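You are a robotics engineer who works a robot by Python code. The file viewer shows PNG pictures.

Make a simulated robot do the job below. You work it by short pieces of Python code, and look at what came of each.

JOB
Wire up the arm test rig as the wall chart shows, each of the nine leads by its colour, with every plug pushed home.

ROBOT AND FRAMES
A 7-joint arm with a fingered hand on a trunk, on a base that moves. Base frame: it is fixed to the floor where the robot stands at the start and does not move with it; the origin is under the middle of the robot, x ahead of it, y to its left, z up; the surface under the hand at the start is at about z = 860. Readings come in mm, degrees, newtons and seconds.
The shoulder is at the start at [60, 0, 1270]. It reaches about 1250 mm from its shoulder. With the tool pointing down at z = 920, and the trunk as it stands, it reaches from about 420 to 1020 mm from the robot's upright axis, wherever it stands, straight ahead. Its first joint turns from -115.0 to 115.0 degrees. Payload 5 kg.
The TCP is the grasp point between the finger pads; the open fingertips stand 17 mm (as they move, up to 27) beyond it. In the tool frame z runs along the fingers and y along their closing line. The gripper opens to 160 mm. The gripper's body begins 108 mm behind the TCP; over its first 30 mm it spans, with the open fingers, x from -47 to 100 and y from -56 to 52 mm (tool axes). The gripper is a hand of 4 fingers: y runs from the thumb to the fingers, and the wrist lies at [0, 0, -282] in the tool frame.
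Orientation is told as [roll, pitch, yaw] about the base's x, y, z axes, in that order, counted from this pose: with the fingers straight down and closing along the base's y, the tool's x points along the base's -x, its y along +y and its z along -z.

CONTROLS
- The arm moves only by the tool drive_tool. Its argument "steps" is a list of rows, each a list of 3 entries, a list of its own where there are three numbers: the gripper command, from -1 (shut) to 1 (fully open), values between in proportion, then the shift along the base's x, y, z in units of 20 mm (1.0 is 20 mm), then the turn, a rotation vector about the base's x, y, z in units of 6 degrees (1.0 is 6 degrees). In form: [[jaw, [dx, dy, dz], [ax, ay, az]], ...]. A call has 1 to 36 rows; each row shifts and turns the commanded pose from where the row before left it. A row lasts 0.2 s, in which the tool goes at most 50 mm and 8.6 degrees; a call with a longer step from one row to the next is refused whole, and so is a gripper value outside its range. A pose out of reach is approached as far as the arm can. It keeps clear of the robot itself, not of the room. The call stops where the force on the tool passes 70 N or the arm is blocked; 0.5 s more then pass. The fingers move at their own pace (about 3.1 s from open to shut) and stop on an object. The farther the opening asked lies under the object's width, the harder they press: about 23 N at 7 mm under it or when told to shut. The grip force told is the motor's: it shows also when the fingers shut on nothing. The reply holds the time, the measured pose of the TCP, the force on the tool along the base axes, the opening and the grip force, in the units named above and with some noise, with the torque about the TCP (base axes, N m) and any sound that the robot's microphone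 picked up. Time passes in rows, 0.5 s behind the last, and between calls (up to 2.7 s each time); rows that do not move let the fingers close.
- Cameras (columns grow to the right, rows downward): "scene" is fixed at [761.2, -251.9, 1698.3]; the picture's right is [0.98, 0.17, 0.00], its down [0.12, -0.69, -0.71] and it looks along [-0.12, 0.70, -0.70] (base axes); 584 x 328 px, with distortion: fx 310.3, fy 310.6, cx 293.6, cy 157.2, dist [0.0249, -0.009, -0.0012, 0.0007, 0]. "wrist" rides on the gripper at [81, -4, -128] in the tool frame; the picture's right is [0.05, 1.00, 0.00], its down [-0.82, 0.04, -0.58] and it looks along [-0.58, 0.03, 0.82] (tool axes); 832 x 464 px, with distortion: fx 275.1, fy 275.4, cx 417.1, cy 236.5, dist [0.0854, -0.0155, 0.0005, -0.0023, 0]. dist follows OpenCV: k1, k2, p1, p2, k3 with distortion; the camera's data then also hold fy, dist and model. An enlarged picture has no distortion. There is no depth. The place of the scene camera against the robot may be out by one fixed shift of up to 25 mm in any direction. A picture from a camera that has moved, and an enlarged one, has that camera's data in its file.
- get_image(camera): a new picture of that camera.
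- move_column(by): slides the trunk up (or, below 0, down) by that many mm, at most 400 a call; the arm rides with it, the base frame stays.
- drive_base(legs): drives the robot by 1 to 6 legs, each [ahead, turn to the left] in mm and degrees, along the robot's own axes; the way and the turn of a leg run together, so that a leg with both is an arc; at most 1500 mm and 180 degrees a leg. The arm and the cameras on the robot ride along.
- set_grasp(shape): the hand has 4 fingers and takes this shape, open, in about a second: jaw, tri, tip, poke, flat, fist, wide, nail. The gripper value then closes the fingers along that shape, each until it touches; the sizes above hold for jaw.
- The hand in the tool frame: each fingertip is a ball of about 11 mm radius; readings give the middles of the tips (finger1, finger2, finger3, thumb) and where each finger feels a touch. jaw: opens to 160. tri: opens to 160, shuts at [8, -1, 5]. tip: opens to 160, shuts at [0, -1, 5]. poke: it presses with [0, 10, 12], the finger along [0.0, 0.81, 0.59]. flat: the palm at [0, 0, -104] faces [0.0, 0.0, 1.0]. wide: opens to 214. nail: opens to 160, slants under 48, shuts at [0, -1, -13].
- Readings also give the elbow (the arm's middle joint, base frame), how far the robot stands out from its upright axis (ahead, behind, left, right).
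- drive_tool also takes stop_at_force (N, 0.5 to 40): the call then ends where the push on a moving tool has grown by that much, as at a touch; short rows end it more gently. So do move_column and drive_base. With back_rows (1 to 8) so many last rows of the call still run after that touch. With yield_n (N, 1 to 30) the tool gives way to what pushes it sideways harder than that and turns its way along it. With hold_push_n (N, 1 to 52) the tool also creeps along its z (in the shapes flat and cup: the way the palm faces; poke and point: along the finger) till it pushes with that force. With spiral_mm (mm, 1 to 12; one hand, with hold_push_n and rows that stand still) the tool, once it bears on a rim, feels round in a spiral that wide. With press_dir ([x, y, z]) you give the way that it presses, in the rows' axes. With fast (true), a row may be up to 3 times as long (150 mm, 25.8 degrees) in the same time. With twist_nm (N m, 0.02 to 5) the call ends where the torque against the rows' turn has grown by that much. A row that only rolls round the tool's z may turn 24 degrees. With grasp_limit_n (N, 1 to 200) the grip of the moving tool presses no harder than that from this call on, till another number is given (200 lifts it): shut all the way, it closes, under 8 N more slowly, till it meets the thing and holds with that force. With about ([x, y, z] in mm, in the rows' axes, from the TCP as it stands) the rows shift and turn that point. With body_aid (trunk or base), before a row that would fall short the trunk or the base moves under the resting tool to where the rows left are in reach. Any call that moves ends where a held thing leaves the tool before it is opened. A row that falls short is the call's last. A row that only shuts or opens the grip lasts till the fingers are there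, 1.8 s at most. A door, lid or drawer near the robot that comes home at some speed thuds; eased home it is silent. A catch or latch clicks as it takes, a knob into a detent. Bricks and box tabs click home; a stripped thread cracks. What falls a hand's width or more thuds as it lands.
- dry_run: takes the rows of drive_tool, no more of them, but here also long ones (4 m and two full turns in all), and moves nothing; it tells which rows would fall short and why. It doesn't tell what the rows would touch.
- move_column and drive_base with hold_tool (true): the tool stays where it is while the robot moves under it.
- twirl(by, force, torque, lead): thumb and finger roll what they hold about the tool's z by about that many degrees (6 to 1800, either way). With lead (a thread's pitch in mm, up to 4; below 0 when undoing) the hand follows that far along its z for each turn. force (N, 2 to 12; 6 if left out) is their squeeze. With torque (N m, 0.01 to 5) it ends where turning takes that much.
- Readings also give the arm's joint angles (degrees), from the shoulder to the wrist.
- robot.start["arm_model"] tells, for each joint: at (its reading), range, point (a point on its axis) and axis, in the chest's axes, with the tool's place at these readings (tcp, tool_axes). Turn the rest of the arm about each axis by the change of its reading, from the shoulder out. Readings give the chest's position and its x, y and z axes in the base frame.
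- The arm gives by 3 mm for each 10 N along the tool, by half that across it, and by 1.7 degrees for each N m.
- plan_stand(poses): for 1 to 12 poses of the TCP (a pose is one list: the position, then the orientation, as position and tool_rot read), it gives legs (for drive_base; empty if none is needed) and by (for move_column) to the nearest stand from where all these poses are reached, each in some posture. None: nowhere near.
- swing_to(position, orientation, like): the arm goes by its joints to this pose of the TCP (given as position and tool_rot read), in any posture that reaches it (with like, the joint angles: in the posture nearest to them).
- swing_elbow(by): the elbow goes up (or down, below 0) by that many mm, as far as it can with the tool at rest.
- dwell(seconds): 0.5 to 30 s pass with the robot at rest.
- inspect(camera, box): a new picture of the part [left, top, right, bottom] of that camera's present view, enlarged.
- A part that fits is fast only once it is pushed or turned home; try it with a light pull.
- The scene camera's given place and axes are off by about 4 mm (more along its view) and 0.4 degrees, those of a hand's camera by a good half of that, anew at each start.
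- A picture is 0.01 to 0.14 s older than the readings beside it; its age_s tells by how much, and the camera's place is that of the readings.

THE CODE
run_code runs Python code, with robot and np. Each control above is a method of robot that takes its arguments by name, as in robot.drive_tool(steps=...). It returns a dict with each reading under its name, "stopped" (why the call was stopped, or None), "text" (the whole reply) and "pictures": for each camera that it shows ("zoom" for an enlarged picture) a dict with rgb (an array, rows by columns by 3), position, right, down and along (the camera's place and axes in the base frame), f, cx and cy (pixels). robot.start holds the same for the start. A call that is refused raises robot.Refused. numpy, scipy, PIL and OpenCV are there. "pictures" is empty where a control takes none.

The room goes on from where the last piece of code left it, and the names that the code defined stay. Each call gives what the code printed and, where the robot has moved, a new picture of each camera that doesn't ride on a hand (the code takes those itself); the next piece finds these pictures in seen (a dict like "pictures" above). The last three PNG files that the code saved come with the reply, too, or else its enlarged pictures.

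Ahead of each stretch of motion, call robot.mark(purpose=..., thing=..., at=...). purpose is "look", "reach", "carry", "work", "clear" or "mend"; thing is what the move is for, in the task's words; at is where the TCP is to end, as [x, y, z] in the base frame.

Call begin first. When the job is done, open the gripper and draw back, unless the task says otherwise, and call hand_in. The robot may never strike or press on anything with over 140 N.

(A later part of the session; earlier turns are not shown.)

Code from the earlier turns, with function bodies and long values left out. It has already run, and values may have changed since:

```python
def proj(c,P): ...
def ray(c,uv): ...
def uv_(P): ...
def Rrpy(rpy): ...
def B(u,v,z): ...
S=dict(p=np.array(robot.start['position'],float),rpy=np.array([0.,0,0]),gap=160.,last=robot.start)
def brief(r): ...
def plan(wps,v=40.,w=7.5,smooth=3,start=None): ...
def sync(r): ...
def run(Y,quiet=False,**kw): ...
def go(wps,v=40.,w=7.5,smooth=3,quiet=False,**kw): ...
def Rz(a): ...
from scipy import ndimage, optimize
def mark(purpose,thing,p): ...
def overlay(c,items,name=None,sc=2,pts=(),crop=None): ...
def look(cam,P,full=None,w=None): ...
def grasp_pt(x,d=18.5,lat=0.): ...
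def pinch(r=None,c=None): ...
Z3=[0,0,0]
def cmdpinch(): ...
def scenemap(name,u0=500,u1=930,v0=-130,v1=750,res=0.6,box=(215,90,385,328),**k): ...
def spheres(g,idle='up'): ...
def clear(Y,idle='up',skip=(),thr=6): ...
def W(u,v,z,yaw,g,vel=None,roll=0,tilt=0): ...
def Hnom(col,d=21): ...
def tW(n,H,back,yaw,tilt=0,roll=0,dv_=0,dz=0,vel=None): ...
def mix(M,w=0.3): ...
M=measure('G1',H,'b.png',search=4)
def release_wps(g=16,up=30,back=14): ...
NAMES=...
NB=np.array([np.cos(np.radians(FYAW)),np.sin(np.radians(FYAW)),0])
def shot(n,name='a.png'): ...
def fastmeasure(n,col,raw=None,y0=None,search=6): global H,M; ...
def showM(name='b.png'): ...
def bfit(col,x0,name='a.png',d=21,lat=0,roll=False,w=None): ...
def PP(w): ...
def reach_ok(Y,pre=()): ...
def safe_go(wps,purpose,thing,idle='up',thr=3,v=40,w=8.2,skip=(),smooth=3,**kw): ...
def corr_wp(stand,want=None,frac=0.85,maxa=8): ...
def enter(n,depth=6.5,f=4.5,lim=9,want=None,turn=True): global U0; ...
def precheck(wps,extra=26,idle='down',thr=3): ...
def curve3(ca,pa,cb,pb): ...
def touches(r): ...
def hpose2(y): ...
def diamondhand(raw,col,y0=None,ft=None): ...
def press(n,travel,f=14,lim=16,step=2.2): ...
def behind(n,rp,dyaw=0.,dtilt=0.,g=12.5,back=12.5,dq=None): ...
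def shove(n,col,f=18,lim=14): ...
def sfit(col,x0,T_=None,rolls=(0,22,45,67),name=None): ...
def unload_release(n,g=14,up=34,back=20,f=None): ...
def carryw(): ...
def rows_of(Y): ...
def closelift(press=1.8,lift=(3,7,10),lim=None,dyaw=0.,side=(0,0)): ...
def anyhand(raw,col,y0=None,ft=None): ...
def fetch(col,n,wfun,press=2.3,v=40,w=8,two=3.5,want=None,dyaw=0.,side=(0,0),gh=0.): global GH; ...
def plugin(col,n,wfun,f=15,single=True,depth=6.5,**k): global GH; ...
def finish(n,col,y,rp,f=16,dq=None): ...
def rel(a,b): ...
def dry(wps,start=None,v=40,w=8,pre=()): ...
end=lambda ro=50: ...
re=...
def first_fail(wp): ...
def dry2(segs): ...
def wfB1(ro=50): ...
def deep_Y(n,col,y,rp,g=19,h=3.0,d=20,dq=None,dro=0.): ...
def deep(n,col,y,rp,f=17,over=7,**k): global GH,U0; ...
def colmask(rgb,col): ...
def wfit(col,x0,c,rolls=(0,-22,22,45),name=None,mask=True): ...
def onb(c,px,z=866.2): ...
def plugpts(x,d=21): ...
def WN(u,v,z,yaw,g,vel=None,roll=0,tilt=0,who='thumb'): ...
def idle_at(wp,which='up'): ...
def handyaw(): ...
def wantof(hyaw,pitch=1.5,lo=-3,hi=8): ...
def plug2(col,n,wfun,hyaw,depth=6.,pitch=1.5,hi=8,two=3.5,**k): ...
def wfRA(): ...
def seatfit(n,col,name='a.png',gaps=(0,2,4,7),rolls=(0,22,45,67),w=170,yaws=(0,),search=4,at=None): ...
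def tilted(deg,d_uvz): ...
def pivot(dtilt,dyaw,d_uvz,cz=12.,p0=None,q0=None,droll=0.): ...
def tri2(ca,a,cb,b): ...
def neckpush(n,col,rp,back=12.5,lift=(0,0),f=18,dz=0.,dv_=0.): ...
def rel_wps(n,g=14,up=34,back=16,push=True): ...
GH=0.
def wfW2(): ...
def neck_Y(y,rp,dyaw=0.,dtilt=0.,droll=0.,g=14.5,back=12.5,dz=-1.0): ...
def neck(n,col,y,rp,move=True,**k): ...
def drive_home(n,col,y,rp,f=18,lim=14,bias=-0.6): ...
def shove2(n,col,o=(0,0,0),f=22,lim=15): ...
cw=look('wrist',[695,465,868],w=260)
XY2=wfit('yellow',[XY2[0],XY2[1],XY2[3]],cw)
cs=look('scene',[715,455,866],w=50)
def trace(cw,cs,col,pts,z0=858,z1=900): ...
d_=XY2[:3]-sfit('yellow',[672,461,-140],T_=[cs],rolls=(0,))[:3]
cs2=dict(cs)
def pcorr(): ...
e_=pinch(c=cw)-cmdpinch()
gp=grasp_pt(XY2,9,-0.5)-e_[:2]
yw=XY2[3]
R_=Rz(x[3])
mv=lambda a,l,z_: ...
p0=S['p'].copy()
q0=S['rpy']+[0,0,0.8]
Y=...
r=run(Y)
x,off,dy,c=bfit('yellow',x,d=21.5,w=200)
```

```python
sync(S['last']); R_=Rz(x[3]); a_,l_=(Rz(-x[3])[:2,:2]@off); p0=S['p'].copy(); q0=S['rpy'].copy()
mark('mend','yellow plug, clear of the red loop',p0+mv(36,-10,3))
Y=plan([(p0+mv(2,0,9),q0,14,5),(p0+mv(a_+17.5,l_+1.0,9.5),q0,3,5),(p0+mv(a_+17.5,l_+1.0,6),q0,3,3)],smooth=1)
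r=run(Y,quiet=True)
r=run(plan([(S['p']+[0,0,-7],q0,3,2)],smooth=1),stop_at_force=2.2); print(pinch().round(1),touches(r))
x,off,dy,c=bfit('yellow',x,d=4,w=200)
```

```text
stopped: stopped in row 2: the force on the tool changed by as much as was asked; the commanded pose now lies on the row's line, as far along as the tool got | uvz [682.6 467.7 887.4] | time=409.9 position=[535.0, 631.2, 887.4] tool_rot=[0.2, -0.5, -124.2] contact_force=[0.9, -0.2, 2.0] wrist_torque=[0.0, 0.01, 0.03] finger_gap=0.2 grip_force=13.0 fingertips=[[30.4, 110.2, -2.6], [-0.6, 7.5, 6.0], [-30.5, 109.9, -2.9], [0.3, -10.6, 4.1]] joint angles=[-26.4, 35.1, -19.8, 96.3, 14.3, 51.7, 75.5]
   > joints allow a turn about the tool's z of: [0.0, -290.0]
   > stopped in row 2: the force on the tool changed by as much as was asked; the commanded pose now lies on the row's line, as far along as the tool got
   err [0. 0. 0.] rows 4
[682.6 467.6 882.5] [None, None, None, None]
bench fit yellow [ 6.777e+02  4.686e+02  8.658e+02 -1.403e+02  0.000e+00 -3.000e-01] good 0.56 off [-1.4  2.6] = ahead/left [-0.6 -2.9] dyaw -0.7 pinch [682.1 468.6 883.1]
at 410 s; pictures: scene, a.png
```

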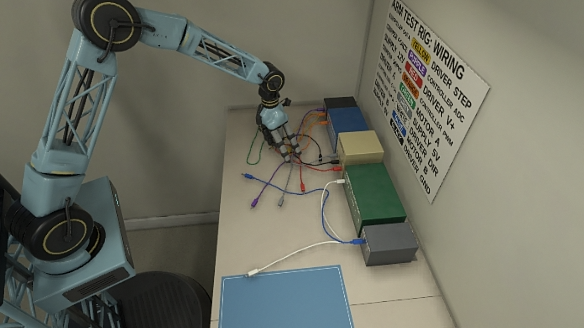

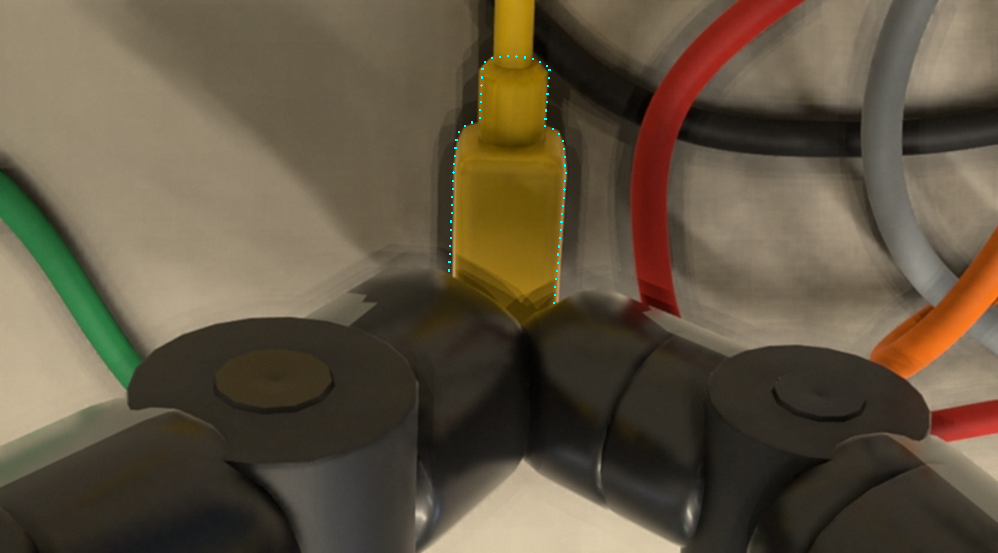

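```python
R_=Rz(x[3]); p0=S['p'].copy(); q0=S['rpy'].copy(); S['gap']=0.
Y=plan([(p0+mv(1,0,-0.8),q0,0,1.5),(p0+mv(24,-7,-0.8),q0,0,7),(p0+mv(24,-7,4),q0,4,4),(p0+mv(8,-9.5,7),q0,15,6)],smooth=1)
r=run(Y,grasp_limit_n=8); print(pinch().round(1),touches(r))
x0=x.copy(); x0[:3]+=R_@np.array([24,-7,0])
x,off,dy,c=bfit('yellow',x0,d=21.5,w=220,roll=True)
```

```text
stopped: None | uvz [669.2 471.1 895.1] | time=412.2 position=[521.2, 631.0, 895.1] tool_rot=[0.2, -0.5, -124.2] contact_force=[0.8, -1.2, 0.4] wrist_torque=[-0.02, -0.01, 0.0] finger_gap=14.4 grip_force=0.0 fingertips=[[29.2, 125.1, -14.6], [0.8, 18.0, 5.8], [-29.9, 124.3, -14.8], [-0.1, -20.3, 3.8]] joint angles=[-26.3, 33.5, -18.3, 97.5, 12.6, 51.5, 77.5]
   > joints allow a turn about the tool's z of: [0.0, -290.0]
   err [-1.4  0.9  0.7] rows 9
[669.2 471.1 890.2] [None, None, None, None]
bench fit yellow [ 671.6  469.7  866.  -145.3    0.     2.5] good 0.51 off [19.1 11.3] = ahead/left [-22.1   1.6] dyaw -5.9 pinch [670.2 470.7 890.3]
at 412 s; pictures: scene, a.png
```

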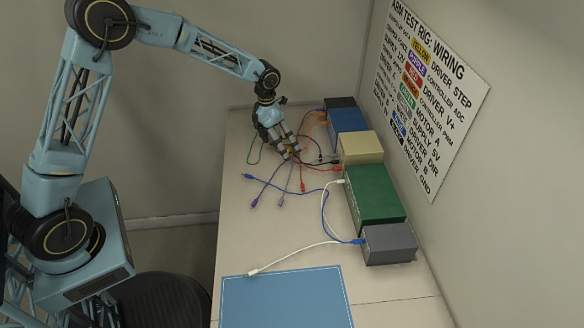

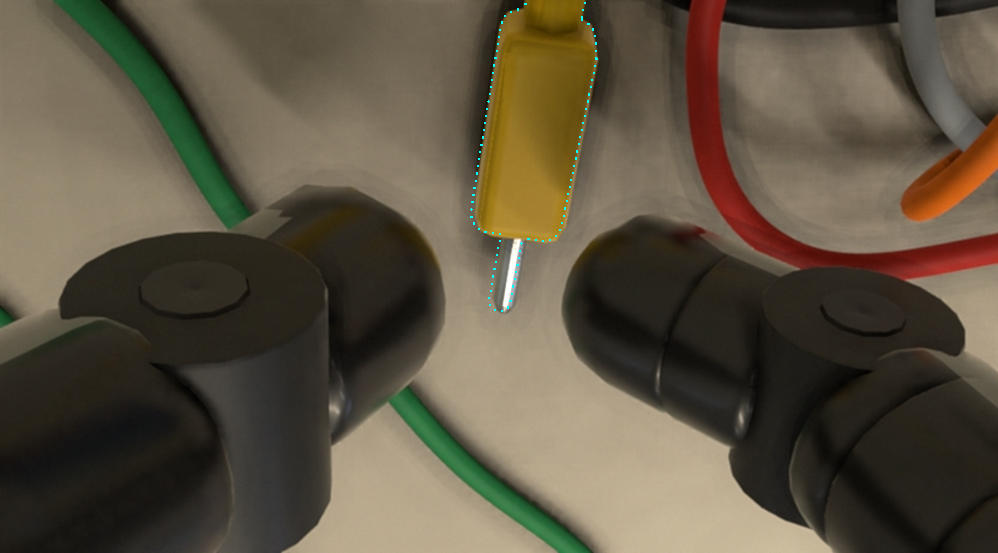

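```python
R_=Rz(x[3]); e_=pinch(c=c)-cmdpinch(); print(e_.round(1)); yw=x[3]
def G(d,lat,z_,g=15,vel=None,dyw=0):
    g_=grasp_pt(x,d,lat)-e_[:2]; return W(g_[0],g_[1],z_-e_[2],yw+dyw,g,vel)
wps=[G(3,0,883,vel=4),G(4,0,875.8,vel=3.5),G(9,-7,875.6,vel=4,dyw=-3),G(16,-12.5,875.6,vel=4,dyw=-5),G(22,-12,875.6,vel=3,dyw=-5),G(22,-10,875.6,vel=2,dyw=-5)]
r=go(wps,smooth=1); print(pinch().round(1),touches(r))
x0=x.copy(); x0[:3]+=R_@np.array([0,-11,0]); x0[3]-=5
x,off,dy,c=bfit('yellow',x0,d=21.5,w=220,roll=True)
```

```text
[-0.2  0.9  0.8]
stopped: None | uvz [682.6 489.9 878.6] | time=415.2 position=[529.1, 652.6, 878.6] tool_rot=[-0.1, -0.2, -135.0] contact_force=[0.4, 0.4, 1.2] wrist_torque=[0.0, 0.01, -0.01] finger_gap=15.4 grip_force=0.1 fingertips=[[29.2, 125.1, -14.6], [0.8, 18.0, 5.8], [-29.9, 124.3, -14.8], [-0.1, -20.3, 3.8]] joint angles=[-26.5, 36.6, -18.5, 94.3, 14.1, 51.6, 88.0]
   > joints allow a turn about the tool's z of: [0.0, -300.0]
   err [-1.6 -0.2 -1.1] rows 12
[682.5 489.9 873.7] [None, None, None, None]
bench fit yellow [ 6.651e+02  4.790e+02  8.656e+02 -1.533e+02 -1.000e-01  3.700e+00] good 0.50 off [ 0.9 -0.8] = ahead/left [-0.4  1.1] dyaw -2.9 pinch [683.4 489.4 875. ]
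at 415 s; pictures: scene, a.png
```

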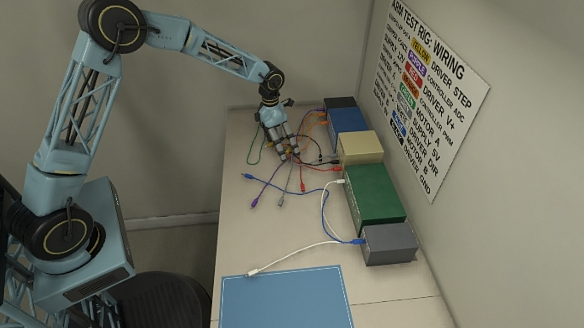

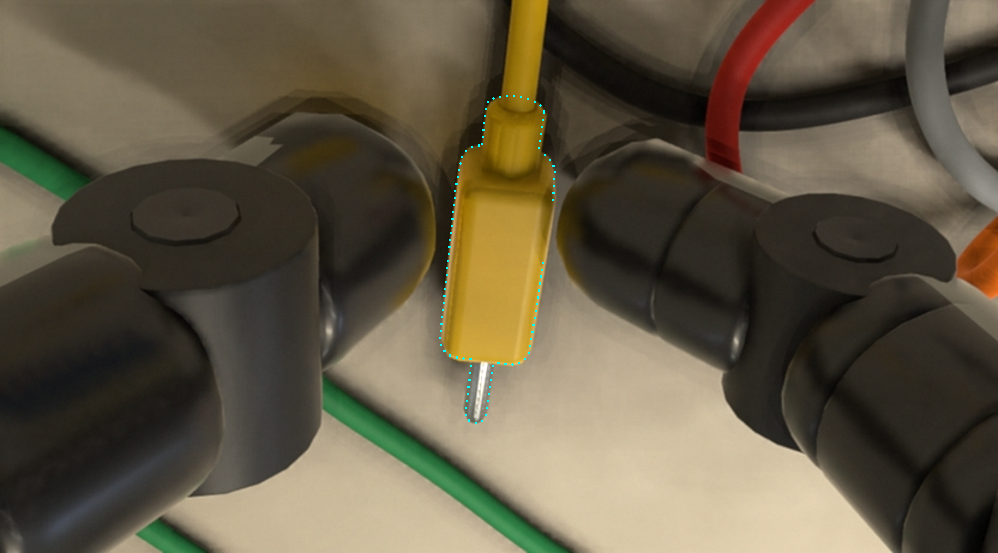

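```python
_sp0=spheres if '_sp0' not in globals() else _sp0
def spheres(g,idle='up'):
    nm,sp=_sp0(g,idle)
    if idle=='both':
        ex=[(x_,110,-4,11.) for x_ in(-30,30)]+[(x_,101,-33,12.) for x_ in(-30,30)]; nm=nm+['idle']*4; sp=np.vstack([sp,ex])
    return nm,sp
H=Hnom('yellow',21.5)
for ro in (52,54,56,58):
    p,q,_=tW('STEP',H,-14,0,tilt=2,roll=ro); pz=Rrpy(q)@np.array([0,0,6.5]); p2=p-B(8,0,0)
    print(ro,end=' '); clear([np.r_[p2,q,12],np.r_[p2+pz,q,18],np.r_[p+pz,q,10]],'both',thr=8)
def wfY2(ro=55): return [W(682,470,915,-138,0,vel=22),W(700,385,930,-100,0),W(755,255,938,-80,0,roll=6),W(785,135,940,-72,0,roll=12),W(812,140,950,-35,0,roll=30),W(838,178,950,0,0,roll=ro-4),tW('STEP',H,11,0,tilt=2,roll=ro,dz=10,vel=22),tW('STEP',H,9,0,tilt=2,roll=ro,vel=8)]
print(precheck(wfY2()))
```

```text
52 clear: {'driver': (-6.7, 'thenar', 2), 'supply': (-3.9, 'idle', 2), 'bench': (5.7, 'thumb', 1), 'plug DIR': (5.0, 'nail', 1)} of 3
54 clear: {'driver': (-6.8, 'thenar', 2), 'supply': (-1.3, 'idle', 1), 'bench': (3.0, 'thumb', 1), 'plug DIR': (5.6, 'nail', 1)} of 3
56 clear: {'driver': (-6.8, 'thenar', 2), 'supply': (1.5, 'idle', 2), 'bench': (0.3, 'thumb', 1), 'plug DIR': (6.3, 'nail', 1)} of 3
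58 clear: {'driver': (-7.8, 'palm', 2), 'supply': (4.2, 'idle', 1), 'bench': (-2.4, 'thumb', 1), 'plug DIR': (7.1, 'nail', 1)} of 3
clear: {} of 29
30 rows
DRY: would fall short: row 18 (row 18: the arm would meet the robot's body; short by 2.0 mm and 3.0 degrees; another posture of the arm reaches the last pose; with body_aid the robot looks for a place from which the rows are in reach)
False
at 415 s; pictures: scene
```

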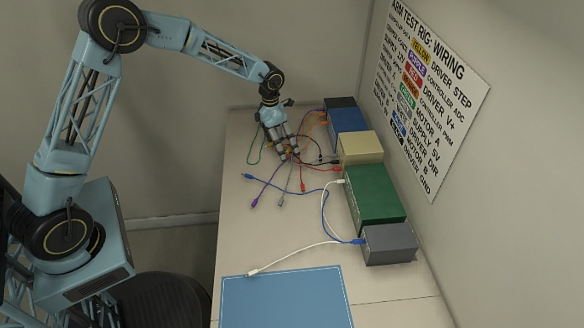

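```python
def wfY2(ro=55): return [W(682,470,915,-138,0,vel=22),W(700,385,932,-100,0,roll=12),W(755,255,942,-80,0,roll=26),W(785,135,945,-70,0,roll=36),W(812,140,950,-35,0,roll=46),W(838,178,950,0,0,roll=ro-1),tW('STEP',H,11,0,tilt=2,roll=ro,dz=10,vel=22),tW('STEP',H,9,0,tilt=2,roll=ro,vel=8)]
for ro in (55,60): print(first_fail(wfY2(ro)+[tW('STEP',H,-22,0,tilt=7,roll=ro)]))
print(precheck(wfY2()))
for ro,h,ti in ((54,4.5,7),(55,4.5,7),(55,5.5,7),(56,4.5,7)):
    p,q,_=tW('STEP',H,-14,0,tilt=2,roll=ro); p,q=pivot(ti-2,0,[0,0,0],cz=13,p0=p,q0=q); pz=Rrpy(q)@np.array([0,0,h]); p2=p-B(8,0,0)
    print(ro,h,end=' '); clear([np.r_[p2+pz,q,17],np.r_[p+pz,q,10]],'both',thr=8)
```

```text
[781. 139. 949.] [ 36.   0. -55.] row 14: the arm would meet the robot's body; short by 17.0 m
[782. 136. 949.] [ 36.   0. -55.] row 14: the arm would meet the robot's body; short by 22.0 m
clear: {} of 28
29 rows
DRY: would fall short: row 15 (row 15: the arm would meet the robot's body; short by 8.0 mm and 2.0 degrees; another posture of the arm reaches the last pose; with body_aid the robot looks for a place from which the rows are in reach)
False
54 4.5 clear: {'driver': (5.1, 'palm', 1), 'supply': (2.5, 'idle', 1), 'bench': (4.4, 'thumb', 0), 'plug DIR': (7.6, 'nail', 0)} of 2
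55 4.5 clear: {'driver': (3.4, 'palm', 1), 'supply': (3.9, 'idle', 1), 'bench': (3.0, 'thumb', 0), 'plug DIR': (7.9, 'nail', 0)} of 2
55 5.5 clear: {'driver': (2.8, 'palm', 1), 'supply': (3.0, 'idle', 0), 'bench': (2.4, 'thumb', 0), 'plug DIR': (6.9, 'nail', 0)} of 2
56 4.5 clear: {'driver': (1.7, 'palm', 1), 'supply': (5.3, 'idle', 1), 'bench': (1.6, 'thumb', 0)} of 2
at 415 s; pictures: scene
```

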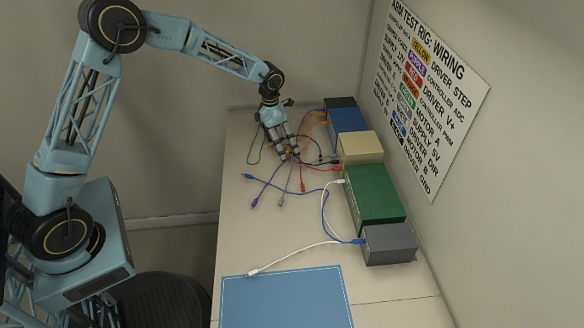

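```python
def mkY2(r1,r2,r3,r4,ro=54.5,vend=135,vel=40):
    return [W(682,470,915,-138,0,vel=22),W(700,385,932,-100,0,roll=r1),W(755,255,942,-78,0,vel,roll=r2),W(785,vend,945,-60,0,vel,roll=r3),W(812,vend+8,950,-28,0,roll=r4),W(838,178,950,0,0,roll=ro-2),tW('STEP',H,11,0,tilt=2,roll=ro,dz=10,vel=22),tW('STEP',H,9,0,tilt=2,roll=ro,vel=8)]
def okrows(wps,v,w):
    Y=plan(wps,v=v,w=w,start=(S['p']+[0,0,18],S['rpy'],0.)); rows=[[-1,[0,0,.9],Z3]]+rows_of(Y)
    if len(rows)>36: idx=np.unique(np.round(np.linspace(0,len(Y)-1,36)).astype(int)); rows=[[-1,[0,0,.9],Z3]]+rows_of(Y[idx])
    t=robot.dry_run(steps=rows)['text']; m=re.search(r'row (\d+)',t); return ('ok' if t.startswith('every') else m.group(1))+'/%d'%len(rows)
for prm in ((0,0,5,28),(0,8,18,36),(12,26,36,46),(20,40,50,52),(25,45,54,54),(5,15,25,40)):
    print(prm,[okrows(mkY2(*prm,vel=vl),40,w_) for vl,w_ in ((40,8),(28,8),(28,6.5),(20,6.5))])
```

```text
(0, 0, 5, 28) ['19/30', '21/32', '23/36', '25/36']
(0, 8, 18, 36) ['17/29', '20/32', 'ok/35', '23/36']
(12, 26, 36, 46) ['15/28', '17/31', '19/34', '21/36']
(20, 40, 50, 52) ['ok/28', 'ok/31', 'ok/34', 'ok/36']
(25, 45, 54, 54) ['15/29', '16/31', '18/35', '19/36']
(5, 15, 25, 40) ['18/28', '19/31', '21/35', '22/36']
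at 415 s; pictures: scene
```

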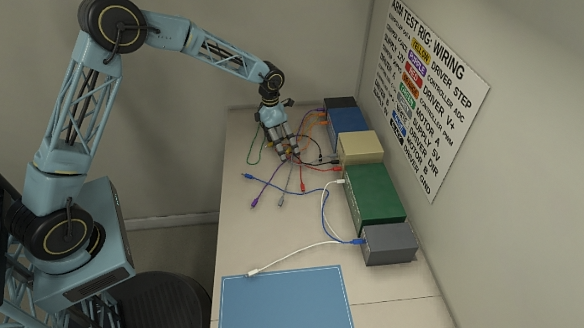

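```python
for u,v in ((700,480),(780,350),(780,250),(780,135),(780,0),(780,-150)):
    out=[]
    for ro in (0,20,36,50):
        out.append(dry2([(W(682,470,960,-150,0,roll=ro),6),(W(u,v,960,-150,0,roll=ro),10),(W(u,v,960,0,0,roll=ro),19)])[:44])
    print((u,v),out)
```

```text
(700, 480) ['ok', 'ok', '[700. 478. 964.] [ 36.   0. -16.] row 31: th', '[700. 478. 963.] [ 50.   0. -24.] row 30: th']
(780, 350) ['ok', '[780. 349. 965.] [ 20.   0. -16.] row 31: th', '[779. 349. 964.] [ 36.   0. -40.] row 28: th', '[779. 349. 963.] [ 50.   0. -40.] row 28: th']
(780, 250) ['ok', '[780. 249. 965.] [ 20.   0. -40.] row 28: th', '[779. 249. 964.] [ 36.   0. -48.] row 27: th', '[779. 250. 963.] [ 50.   0. -56.] row 26: th']
(780, 135) ['ok', '[780. 135. 965.] [ 20.   0. -56.] row 26: th', '[779. 135. 964.] [ 36.   0. -64.] row 25: th', '[779. 135. 963.] [ 50.   0. -64.] row 25: th']
(780, 0) ['ok', '[779.   0. 965.] [ 20.   0. -79.] row 23: th', '[779.   1. 964.] [ 36.   0. -79.] row 23: th', '[779.   1. 963.] [ 50.   0. -79.] row 23: jo']
(780, -150) ['ok', '[ 779. -149.  965.] [  20.    0. -111.] row ', '[ 779. -149.  964.] [  36.    0. -103.] row ', '[ 779. -149.  963.] [ 50.   0. -95.] row 21:']
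at 415 s; pictures: scene
```

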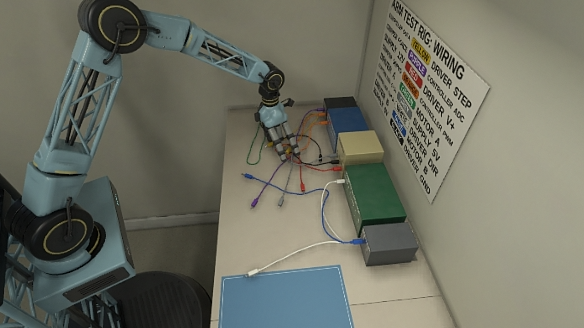

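```python
for ang in (60,80,100,120):
    a=np.radians(ang); print(ang,dry2([(W(132+650*np.cos(a),49+650*np.sin(a),960,-150+ang-40,0),20)]))
for ang in (-20,-40,-60,-80):
    a=np.radians(ang); print(ang,dry2([(W(700,49,960,-150,0),10),(W(132+650*np.cos(a),49+650*np.sin(a),960,-150+ang,0),20)]))
for z_ in (800,960,1100,1250):
    print(z_,dry2([(W(682,470,z_,-150,0,roll=36),6),(W(780,135,z_,-150,0,roll=36),10),(W(780,135,z_,0,0,roll=36),19)]))
for u in (550,650,780,880):
    print(u,dry2([(W(682,470,960,-150,0,roll=36),6),(W(u,135,960,-150,0,roll=36),10),(W(u,135,960,0,0,roll=36),19)]))
Y=plan(mkY2(12,26,36,46),v=40,w=8); print(robot.dry_run(steps=rows_of(Y)[:18])['text'])
```

```text
60 ok
80 ok
100 ok
120 [-61. 594. 952.] [  0.   0. -67.] row 17: the arm would meet the robot's body; short by 10.0 mm and 1.0 
-20 ok
-40 ok
-60 [ 493. -429.  965.] [   0.    0. -186.] row 27: the arm would meet the robot's body; short by 31.0 mm and 3.0 
-80 [ 381. -399.  965.] [   0.    0. -191.] row 24: the arm would meet the robot's body; short by 31.0 mm and 3.0 
800 [779. 135. 804.] [ 36.   0. -64.] row 25: the arm would meet the robot's body; short by 0.0 mm and 4.0 d
960 [779. 135. 964.] [ 36.   0. -64.] row 25: the arm would meet the robot's body; short by 0.0 mm and 6.0 d
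1100 ok
1250 ok
550 [549. 136. 964.] [ 36.   0. -95.] row 21: joint 4 at its end (1 is at the shoulder); short by 1.0 mm and
650 ok
780 [779. 135. 964.] [ 36.   0. -64.] row 25: the arm would meet the robot's body; short by 0.0 mm and 6.0 d
880 ok
would fall short: row 15 (row 15: the arm would meet the robot's body; short by 25.0 mm and 6.0 degrees; another posture of the arm reaches the last pose; with body_aid the robot looks for a place from which the rows are in reach)
fingertips at the last pose, as now bent (base frame): [[742.0, 433.0, 1046.0], [742.0, 361.0, 959.0], [796.0, 408.0, 1046.0], [730.0, 335.0, 935.0]]
at 415 s; pictures: scene
```

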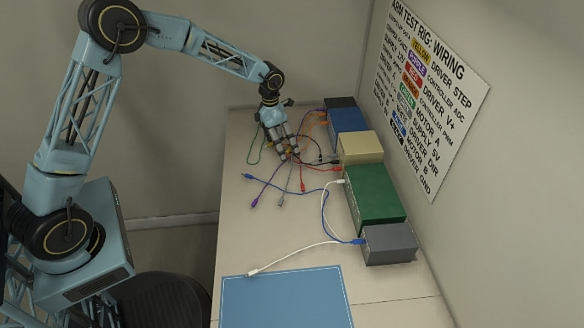

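```python
def rotY(Y,deg,c0=np.array([67.6,43.9,0])):
    Z_=Y.copy(); Z_[:,:3]=(Y[:,:3]-c0)@Rz(deg).T+c0; Z_[:,5]+=deg; return Z_
def okrot(wps,deg,v=40,w=8):
    Y=plan(wps,v=v,w=w,start=(S['p']+[0,0,18],S['rpy'],0.)); Z_=rotY(Y,deg); pre=[rotY(Y[:1],deg*k/3)[0] for k in (0,1,2)]
    if len(Z_)>33: Z_=Z_[np.unique(np.round(np.linspace(0,len(Z_)-1,33)).astype(int))]
    rows=rows_of(np.vstack([pre,Z_])); t=robot.dry_run(steps=rows)['text']; m=re.search(r'row (\d+)',t); return ('ok' if t.startswith('every') else m.group(1)+t[t.index(': ',22):][:22])
for prm in ((0,0,5,28),(0,8,18,36),(12,26,36,46),(20,40,50,52),(25,45,54,54),(5,15,25,40)):
    print(prm,[okrot(mkY2(*prm),dg) for dg in (0.01,15,25,40)])
```

```text
(0, 0, 5, 28) ['20: the arm would meet t', '20: the arm would meet t', 'ok', '20: the arm would meet t']
(0, 8, 18, 36) ['19: the arm would meet t', '19: the arm would meet t', '18: the arm would meet t', '18: the arm would meet t']
(12, 26, 36, 46) ['17: the arm would meet t', '17: the arm would meet t', '17: the arm would meet t', '18: the arm would meet t']
(20, 40, 50, 52) ['ok', '17: the arm would meet t', '17: the arm would meet t', '18: the arm would meet t']
(25, 45, 54, 54) ['17: the arm would meet t', '17: the arm would meet t', '18: the arm would meet t', '18: the arm would meet t']
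(5, 15, 25, 40) ['19: the arm would meet t', '18: the arm would meet t', '18: the arm would meet t', '17: the arm would meet t']
at 415 s; pictures: scene
```

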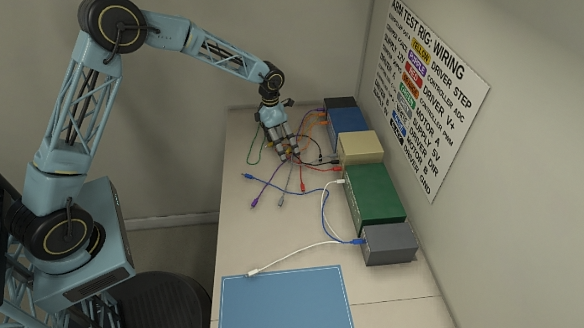

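```python
def dry_ok(Y): return robot.dry_run(steps=rows_of(Y))['text'].startswith('every')
def run_checked(wlist,paces=((40,8),(40,7.6),(37,8.3),(36,7.2),(33,7.8),(33,6.8),(44,8.4),(30,7.4),(30,6.4),(43,7.1),(38,6.6)),**kw):
    """the first pace that the dry run accepts, in pieces of 36 rows"""
    for wps in wlist:
        for v_,w_ in paces:
            Y=plan(wps,v=v_,w=w_)
            if len(Y)<=37:
                if dry_ok(Y): print('pace',v_,w_,len(Y)-1); return run(Y,**kw)
            else:
                k=len(Y)-36
                if dry_ok(np.vstack([Y[:1],Y[k+1:]])) and dry_ok(Y[:37]): 
                    print('pace',v_,w_,len(Y)-1,'two calls'); r=run(Y[:k+1],quiet=True)
                    return r if r['stopped'] else run(Y[k:],**kw)
    print('NO PACE FOUND'); return None
def fetch(col,n,wfun,press=2.3,v=40,w=8,two=3.5,want=None,dyaw=0.,side=(0,0),gh=0.,alts=()):
    global GH
    mark('carry',f'{col} plug to {NAMES[n]}',wfun()[-1][0]); GH=gh
    r=closelift(press=press,dyaw=dyaw,side=side)
    if r['stopped'] or touches(r)[1] is None or touches(r)[3] is None: print('NO HOLD'); return False
    if r['grip_force']<5: GH=0.
    r=run_checked([wfun()]+[f() for f in alts],quiet=True)
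    if r is None: return False
    print('carried: t',r['time'],'stopped',r['stopped'],'gap',r['finger_gap'],'grip',r['grip_force'],'force',uv_(r['contact_force']).round(1),touches(r),r['fingertips'])
    if r['stopped'] or touches(r)[1] is None or 'out of reach' in r['text']: print('CARRY ENDED'); return False
    if not fastmeasure(n,col): print('MEASURE DOUBTFUL'); return False
    e=mix(M)
    if not 2<e[0]<18 or np.hypot(e[1],e[2])>12: print('FAR OFF'); return False
    if np.hypot(e[1],e[2])>two:
        p,q=corr_wp(3.0,want); r=run(plan([(p,q,0)],v=4.5,w=4,smooth=1),quiet=True)
        if r['stopped']: brief(r); return False
        if not fastmeasure(n,col,y0=H['y'],search=4): print('MEASURE DOUBTFUL'); return False
    return True
H=Hnom('yellow',21.5); GH=0.
wfY2=lambda: mkY2(20,40,50,52); altY=[lambda: mkY2(0,8,18,36),lambda: mkY2(0,0,5,28)]
for f_ in [wfY2]+altY: clear(plan(f_(),v=40,w=8,start=(S['p']+[0,0,18],S['rpy'],0.))[1:],'down',thr=10)
ok=fetch('yellow','STEP',wfY2,press=3.0,dyaw=-2.4,side=tuple(off*0.8),alts=altY)
if ok: enter('STEP',lim=10,depth=6.5)
if 'h' in H: showM('b.png')
brief(S['last'])
if ok: y,rp=seatfit('STEP','yellow',gaps=(7,9,11),rolls=(55,70,100))
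else: shot('STEP')
T=scenemap('c.png',600,930,100,720,0.45)
```

```text
clear: {} of 27
clear: {} of 28
clear: {} of 29
lifted: t 417.3 stopped None gap 12.4 grip 9.1 [[29.5, 98.7, 3.8], [0.6, 13.2, 5.0], [-29.4, 95.2, 5.0], [-0.1, -17.5, 3.6]] [None, [0.6, 5.0, 5.9], None, [-0.1, -6.3, 4.9]]
pace 40 8 28
carried: t 423.4 stopped None gap 12.4 grip 8.8 force [ 0.6 -0.4 -0.4] [None, [0.1, 5.2, 6.2], None, [0.5, -7.0, 5.9]] [[30.1, 105.0, 0.3], [0.6, 13.2, 5.0], [-29.4, 95.2, 5.0], [-0.1, -17.5, 3.6]]
in hand: d 22.1 lat -0.26 yaw -1.1 pitch 0.3 z -13.1 roll 0.6 good [0.55, 0.56, 0.3, 0.55, 0.41] tip [ 36.1  -0.9 -12.9]
ring [915.7 203.8 900.6] R 7.76 score 61 | by ring [6.28 2.87 0.7 ] by plane [ 7.47  3.95 -0.01] | axis yaw -2.3 pitch 0.5 | 0.67s
in hand: d 21.9 lat -0.24 yaw -1.2 pitch 1.6 z -13.1 roll 0.9 good [0.55] tip [ 36.   -1.  -12.1]
ring [915.7 202.6 901.3] R 7.76 score 60 | by ring [3.29 0.48 1.45] by plane [4.41 1.56 0.74] | axis yaw -1.7 pitch 0.7 | 0.15s
enter: t 425.9 stopped stopped in row 5: the force on the tool changed by as much a depth 2.4 force [-1.6  0.2 -0.8] gap 10.2 False
stopped: stopped in row 5: the force on the tool changed by as much as was asked; the commanded pose now lies on the row's line, as far along as the tool got | uvz [881.  193.1 909.2] | time=425.9 position=[798.8, 418.7, 909.2] tool_rot=[54.1, -0.3, 17.5] contact_force=[-1.6, -0.2, -0.8] wrist_torque=[0.02, -0.09, -0.26] finger_gap=10.2 grip_force=10.5 fingertips=[[30.1, 105.0, 0.3], [0.4, 12.0, 5.1], [-29.4, 95.2, 5.0], [0.0, -17.2, 4.2]] joint angles=[16.5, 48.8, -23.2, 85.8, -109.2, -83.0, 44.4]
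   > touch: [-, [0.1, 5.3, 5.8], -, [-0.1, -7.1, 7.6]]
   > joints allow a turn about the tool's z of: [130.0, -150.0]
   > stopped in row 5: the force on the tool changed by as much as was asked; the commanded pose now lies on the row's line, as far along as the tool got
seat STEP ring [915.7 202.2 900.5] 62 | gap 12.9 yaw -1.4 pitch 0.6 roll 62 good 0.54 | rear - pinch [-5.3  7.4 -5.1]
at 426 s; pictures: scene, b.png, a.png, c.png
```

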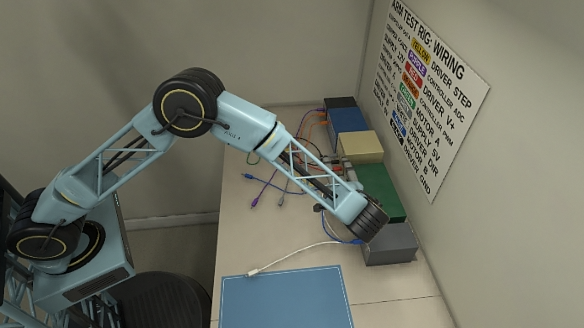

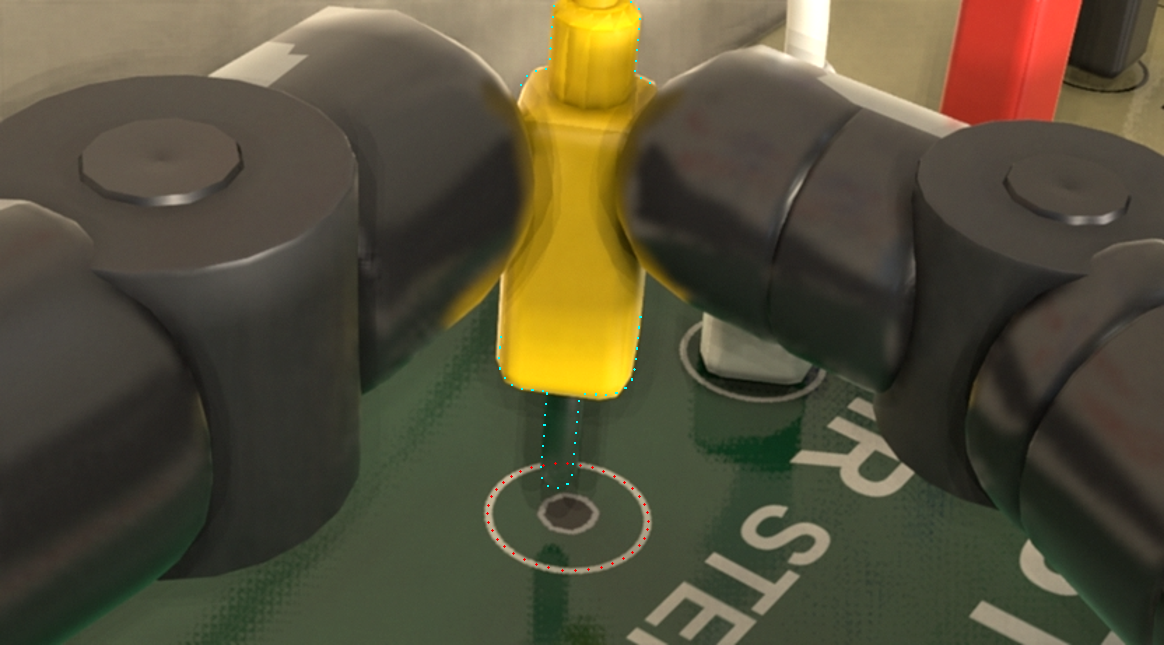

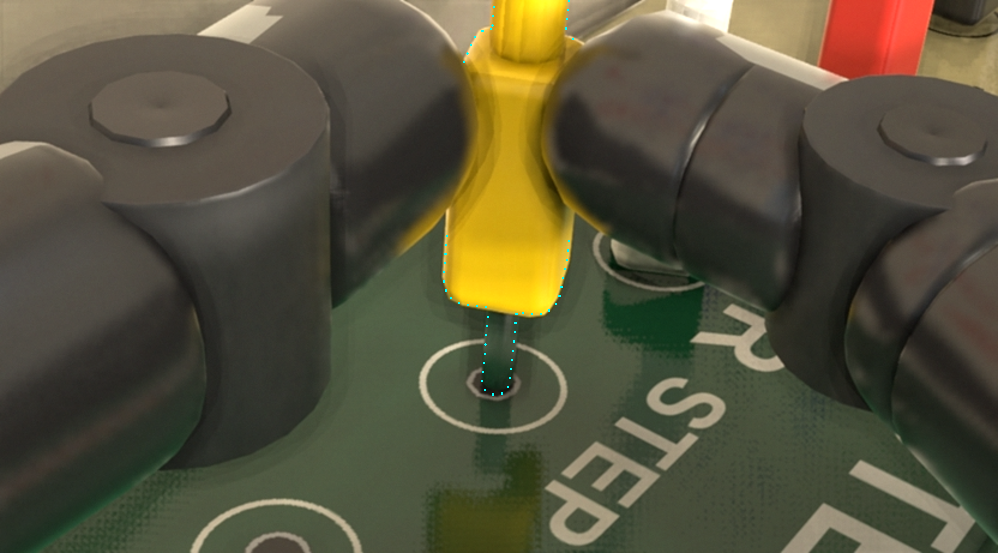

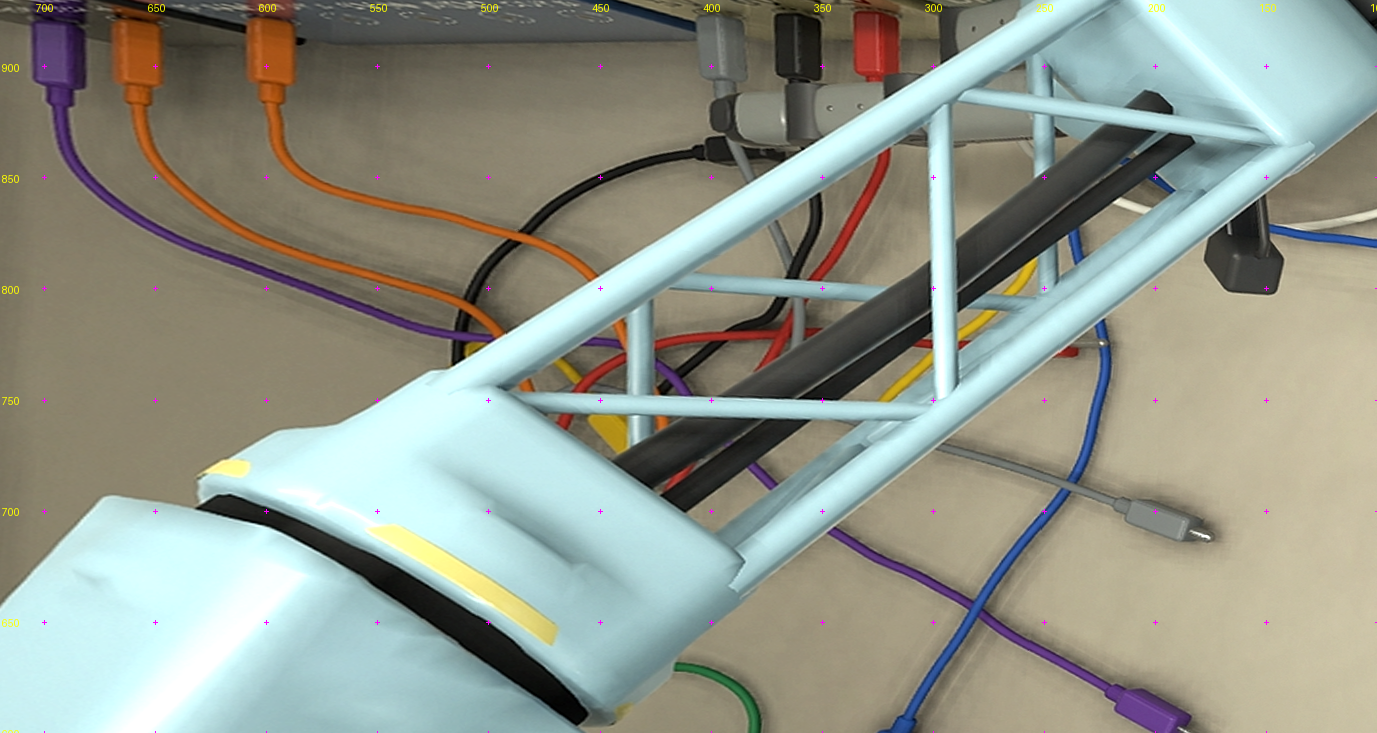

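```python
p2=S['p']+B(*(NB*5.0+[0,-0.3,-0.3]))
r=run(plan([(p2,S['rpy'],0,1.4)],smooth=1),stop_at_force=5.5,grasp_limit_n=9)
y,rp=seatfit('STEP','yellow',gaps=(7,9,11),rolls=(55,70,100))
```

```text
stopped: stopped in row 4: the force on the tool changed by as much as was asked; the commanded pose now lies on the row's line, as far along as the tool got | uvz [883.4 192.9 908.7] | time=427.1 position=[801.2, 419.2, 908.7] tool_rot=[54.0, -0.4, 16.8] contact_force=[-2.6, -2.0, -0.7] wrist_torque=[-0.01, -0.19, -0.42] finger_gap=10.2 grip_force=8.6 fingertips=[[30.1, 105.0, 0.3], [0.4, 12.0, 5.1], [-29.4, 95.2, 5.0], [0.0, -17.2, 4.2]] joint angles=[16.4, 48.6, -23.2, 86.2, -108.7, -82.3, 44.3]
   > touch: [-, [0.1, 5.4, 6.4], -, [-0.5, -6.7, 7.0]]
   > joints allow a turn about the tool's z of: [130.0, -150.0]
   > stopped in row 4: the force on the tool changed by as much as was asked; the commanded pose now lies on the row's line, as far along as the tool got
   err [0. 0. 0.] rows 4
seat STEP ring [915.7 205.1 899.3] 59 | gap 11.0 yaw -0.3 pitch 0.1 roll 66 good 0.53 | rear - pinch [-3.8  8.1 -5.7]
at 427 s; pictures: scene, a.png
```

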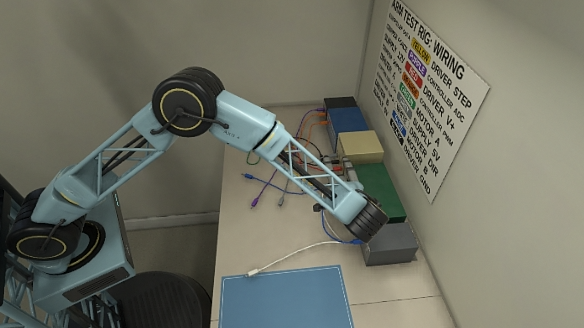

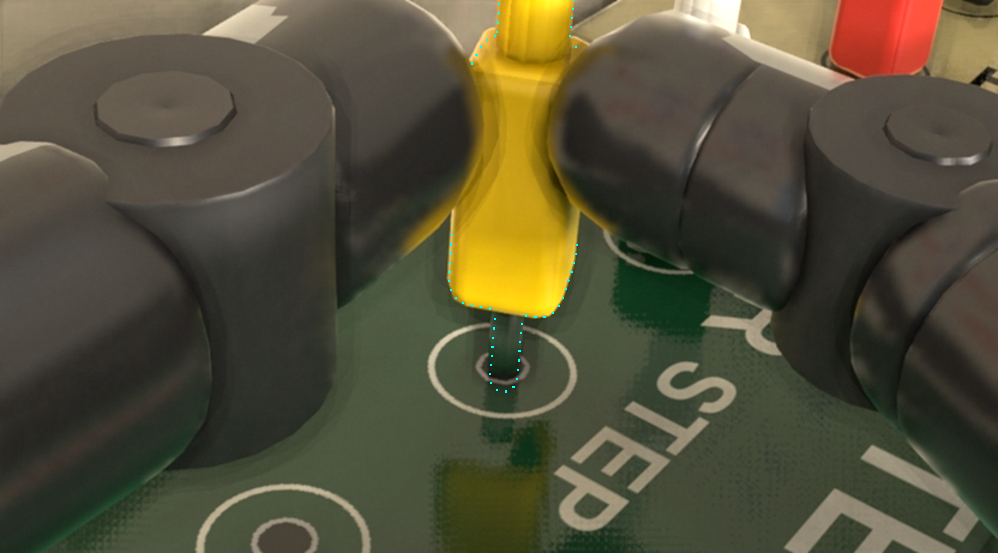

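```python
def spheres(g,idle='up'):
    nm,sp=_sp0(g,idle); sp=sp.copy()
    for i,n_ in enumerate(nm):
        if n_=='thenar': sp[i,3]=29.
    if idle=='both':
        ex=[(x_,110,-4,11.) for x_ in(-30,30)]+[(x_,101,-33,12.) for x_ in(-30,30)]; nm=nm+['idle']*4; sp=np.vstack([sp,ex])
    return nm,sp
clear([np.r_[S['p'],S['rpy'],10]],'down',thr=8)
p1,q1=pivot(3,0,[0,0,0],cz=9); p2,q2=pivot(5,0,NB*3.0,cz=9); clear([np.r_[p2,q2,10]],'down',thr=8); print(q2.round(1))
r=run(np.array([np.r_[S['p'],S['rpy'],0],np.r_[p1,q1,0],np.r_[(p1+p2)/2,(q1+q2)/2,0],np.r_[p2,q2,0]]),grasp_limit_n=9)
y,rp=seatfit('STEP','yellow',gaps=(7,9,11),rolls=(55,70,100))
for dt in (4,6,8):
    p_,q_=pivot(dt,0,[0,0,0]); Y=deep_Y('STEP','yellow',y,rp,g=18,h=3,d=21.5,dq=q_); Y2=np.vstack([Y,np.r_[Y[-1,:3]+B(*(NB*y[0])),Y[-1,3:]]]); clear(Y2[1:],'both',thr=8)
```

```text
clear: {'driver': (-6.0, 'thenar', 0), 'supply': (2.6, 'idle', 0)} of 1
clear: {'driver': (2.9, 'thenar', 0), 'supply': (4.3, 'idle', 0)} of 1
[54.1 -3.3 12.7]
stopped: None | uvz [883.7 193.4 909. ] | time=428.0 position=[801.4, 419.7, 909.0] tool_rot=[54.3, -2.8, 14.2] contact_force=[-2.8, -0.5, 0.0] wrist_torque=[0.01, 0.03, -0.03] finger_gap=10.1 grip_force=9.5 fingertips=[[30.1, 105.0, 0.3], [0.4, 12.0, 5.1], [-29.4, 95.2, 5.0], [0.0, -17.2, 4.2]] joint angles=[16.3, 47.3, -23.1, 89.2, -106.2, -79.5, 42.1]
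   > touch: [-, [-0.1, 5.1, 5.6], -, [0.7, -7.3, 8.1]]
   > joints allow a turn about the tool's z of: [130.0, -180.0]
   err [-1.9 -0.1  0.3] rows 3
seat STEP ring [915.7 204.1 900.1] 48 | gap 10.7 yaw -1.5 pitch -0.1 roll 65 good 0.55 | rear - pinch [-5.5  6.7 -4.8]
deep shift [-2.2  4.8 -2.6]
clear: {'driver': (3.1, 'thenar', 6), 'supply': (1.1, 'idle', 6), 'bench': (5.5, 'thumb', 3), 'plug DIR': (7.8, 'nail', 3)} of 7
deep shift [-2.4  4.8 -2.7]
clear: {'driver': (4.6, 'thenar', 1), 'supply': (1.9, 'idle', 6), 'bench': (5.3, 'thumb', 3), 'plug DIR': (7.7, 'nail', 3)} of 7
deep shift [-2.7  4.8 -2.7]
clear: {'driver': (4.6, 'thenar', 1), 'supply': (2.7, 'idle', 6), 'bench': (5.1, 'thumb', 3), 'plug DIR': (7.7, 'nail', 3)} of 7
at 428 s; pictures: scene, a.png
```

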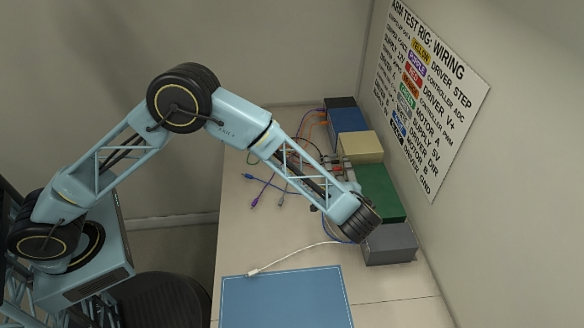

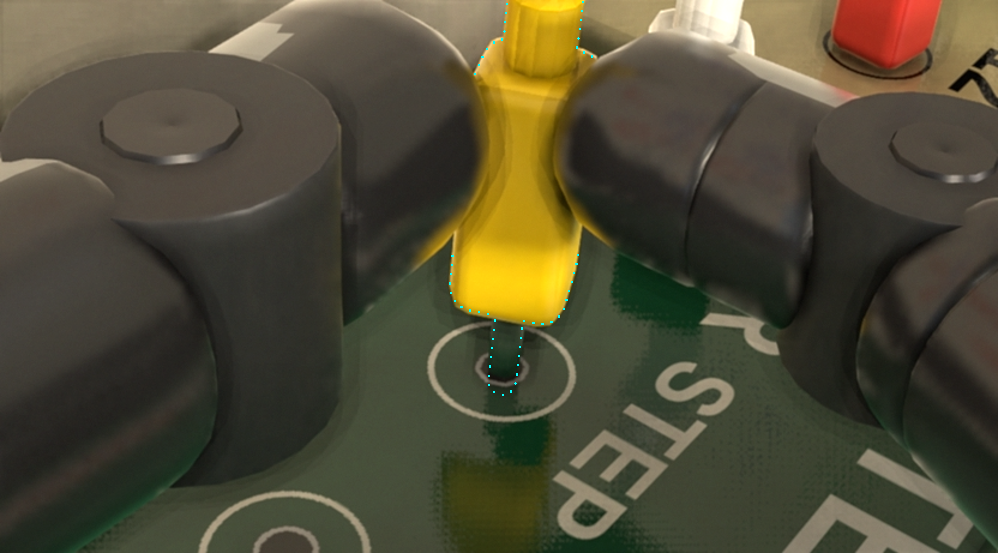

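```python
p_,q_=pivot(5.5,0,[0,0,0]); H['col']='yellow'
ok=deep('STEP','yellow',y,rp,g=18,h=2.5,d=21,dq=q_,f=19,over=8.5)
brief(S['last'])
y,rp=seatfit('STEP','yellow',gaps=(0,2,5,8),rolls=(55,70,100))
```

```text
deep shift [-1.8  5.2 -2.9]
clear: {'driver': (4.6, 'thenar', 1), 'supply': (1.3, 'idle', 6), 'bench': (5.1, 'thumb', 3)} of 7
re-pinched 430.7 None gap 10.1 grip 20.1 [None, [1.0, 6.3, 4.9], None, [-0.6, -5.8, 3.4]] [ 0.2 -0.1  0.1]
press: t 433.1 stopped stopped in row 9: the force on the tool changed by depth 14.6 force [-5.3 -3.3  0.4] gap 10.3 [None, [0.4, 5.7, 5.1], None, [-1.5, -5.8, 2.9]] ['heard: snap']
tug: moved -0.7 force [ 4.9 -2.9 -0.5] []
stopped: None | uvz [893.1 198.5 906.1] | time=433.8 position=[809.1, 427.1, 906.1] tool_rot=[54.6, -6.4, 9.5] contact_force=[5.5, -1.5, -0.5] wrist_torque=[-0.05, -0.01, 0.0] finger_gap=9.8 grip_force=16.5 fingertips=[[30.5, 94.5, 4.1], [-0.6, 13.2, 5.9], [-30.5, 94.8, 3.8], [0.2, -15.7, 2.6]] joint angles=[15.6, 45.8, -22.8, 92.8, -101.3, -74.3, 38.9]
   > touch: [-, [-0.2, 4.4, 5.4], -, [-1.6, -7.1, 3.2]]
   > joints allow a turn about the tool's z of: [130.0, -210.0]
seat STEP ring [915.7 203.8 900.1] 14 | gap 0.5 yaw -2.9 pitch -0.6 roll 53 good 0.54 | rear - pinch [-6.7  2.3 -2.2]
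at 434 s; pictures: scene, a.png
```

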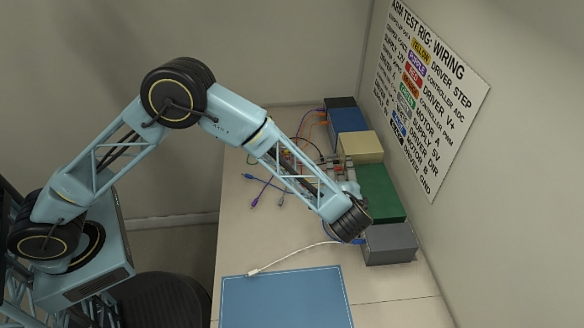

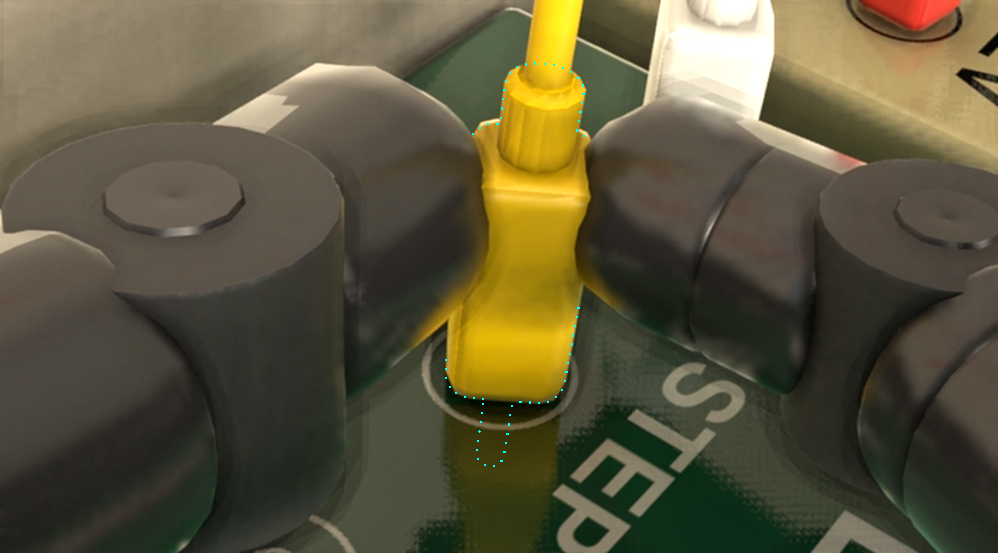

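```python
def open_wps(g=17,up=30,back=16):
    """way out after a light pull: the commanded pose lies behind the measured one"""
    F=uv_(S['last']['contact_force']); S['p']=np.array(S['last']['position'])-B(*(0.15*F)); S['rpy']=S['rpy'].copy(); return release_wps(g,up,back)
base_=open_wps()
def mkRB(ro,yw,u,v,z): return base_+[W(830,190,960,-25,15,roll=ro),W(u,v,z,yw,15,roll=ro),W(770,255,945,-90,15,roll=20),W(774,258,912,-90,15,18)]
for prm in ((50,-70,785,190,960),(55,-80,780,220,960),(45,-80,780,220,960),(60,-75,780,200,960),(50,-90,770,240,965)):
    wps=mkRB(*prm); Y=plan(wps,v=40,w=8); Yx=np.vstack([Y]+[np.r_[Y[-1,:5],Y[-1,5]-k,15] for k in (30,60)])
    t=robot.dry_run(steps=rows_of(Yx))['text']; print(prm,len(Y),t[:130].replace('\n',' '))
```

```text
(50, -70, 785, 190, 960) 23 every row is in reach fingertips at the last pose, as now bent (base frame): [[766.0, 408.0, 913.0], [686.0, 444.0, 911.0], [723.0
(55, -80, 780, 220, 960) 24 every row is in reach fingertips at the last pose, as now bent (base frame): [[765.0, 408.0, 913.0], [686.0, 444.0, 911.0], [723.0
(45, -80, 780, 220, 960) 23 every row is in reach fingertips at the last pose, as now bent (base frame): [[766.0, 408.0, 913.0], [686.0, 444.0, 911.0], [723.0
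(60, -75, 780, 200, 960) 24 every row is in reach fingertips at the last pose, as now bent (base frame): [[766.0, 408.0, 913.0], [686.0, 445.0, 911.0], [723.0
(50, -90, 770, 240, 965) 25 would fall short: row 17 (row 17: the arm would meet the robot's body; short by 3.0 mm and 2.0 degrees; another posture of the arm
at 434 s; pictures: scene
```

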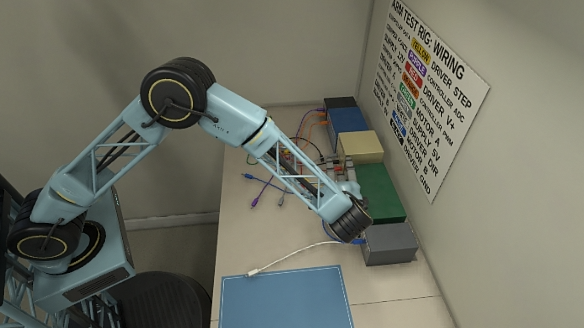

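```python
wps=mkRB(50,-70,785,190,960)
r=safe_go(wps,'reach','red plug',thr=1,skip=('STEP',),idle='both',w=8)
print(pinch().round(1))
cw=look('wrist',[775,255,868],w=330); overlay(cw,[],'a.png',1.4)
T=scenemap('b.png',600,930,100,600,0.4)
```

```text
clear: {'driver': (5.5, 'thenar', 0), 'supply': (0.2, 'idle', 0), 'plug 12V': (4.1, 'idle', 21), 'plug DIR': (4.3, 'idle', 21)} of 22
NOT MOVED
[893.8 202.4 903.3]
at 434 s; pictures: a.png, b.png
```

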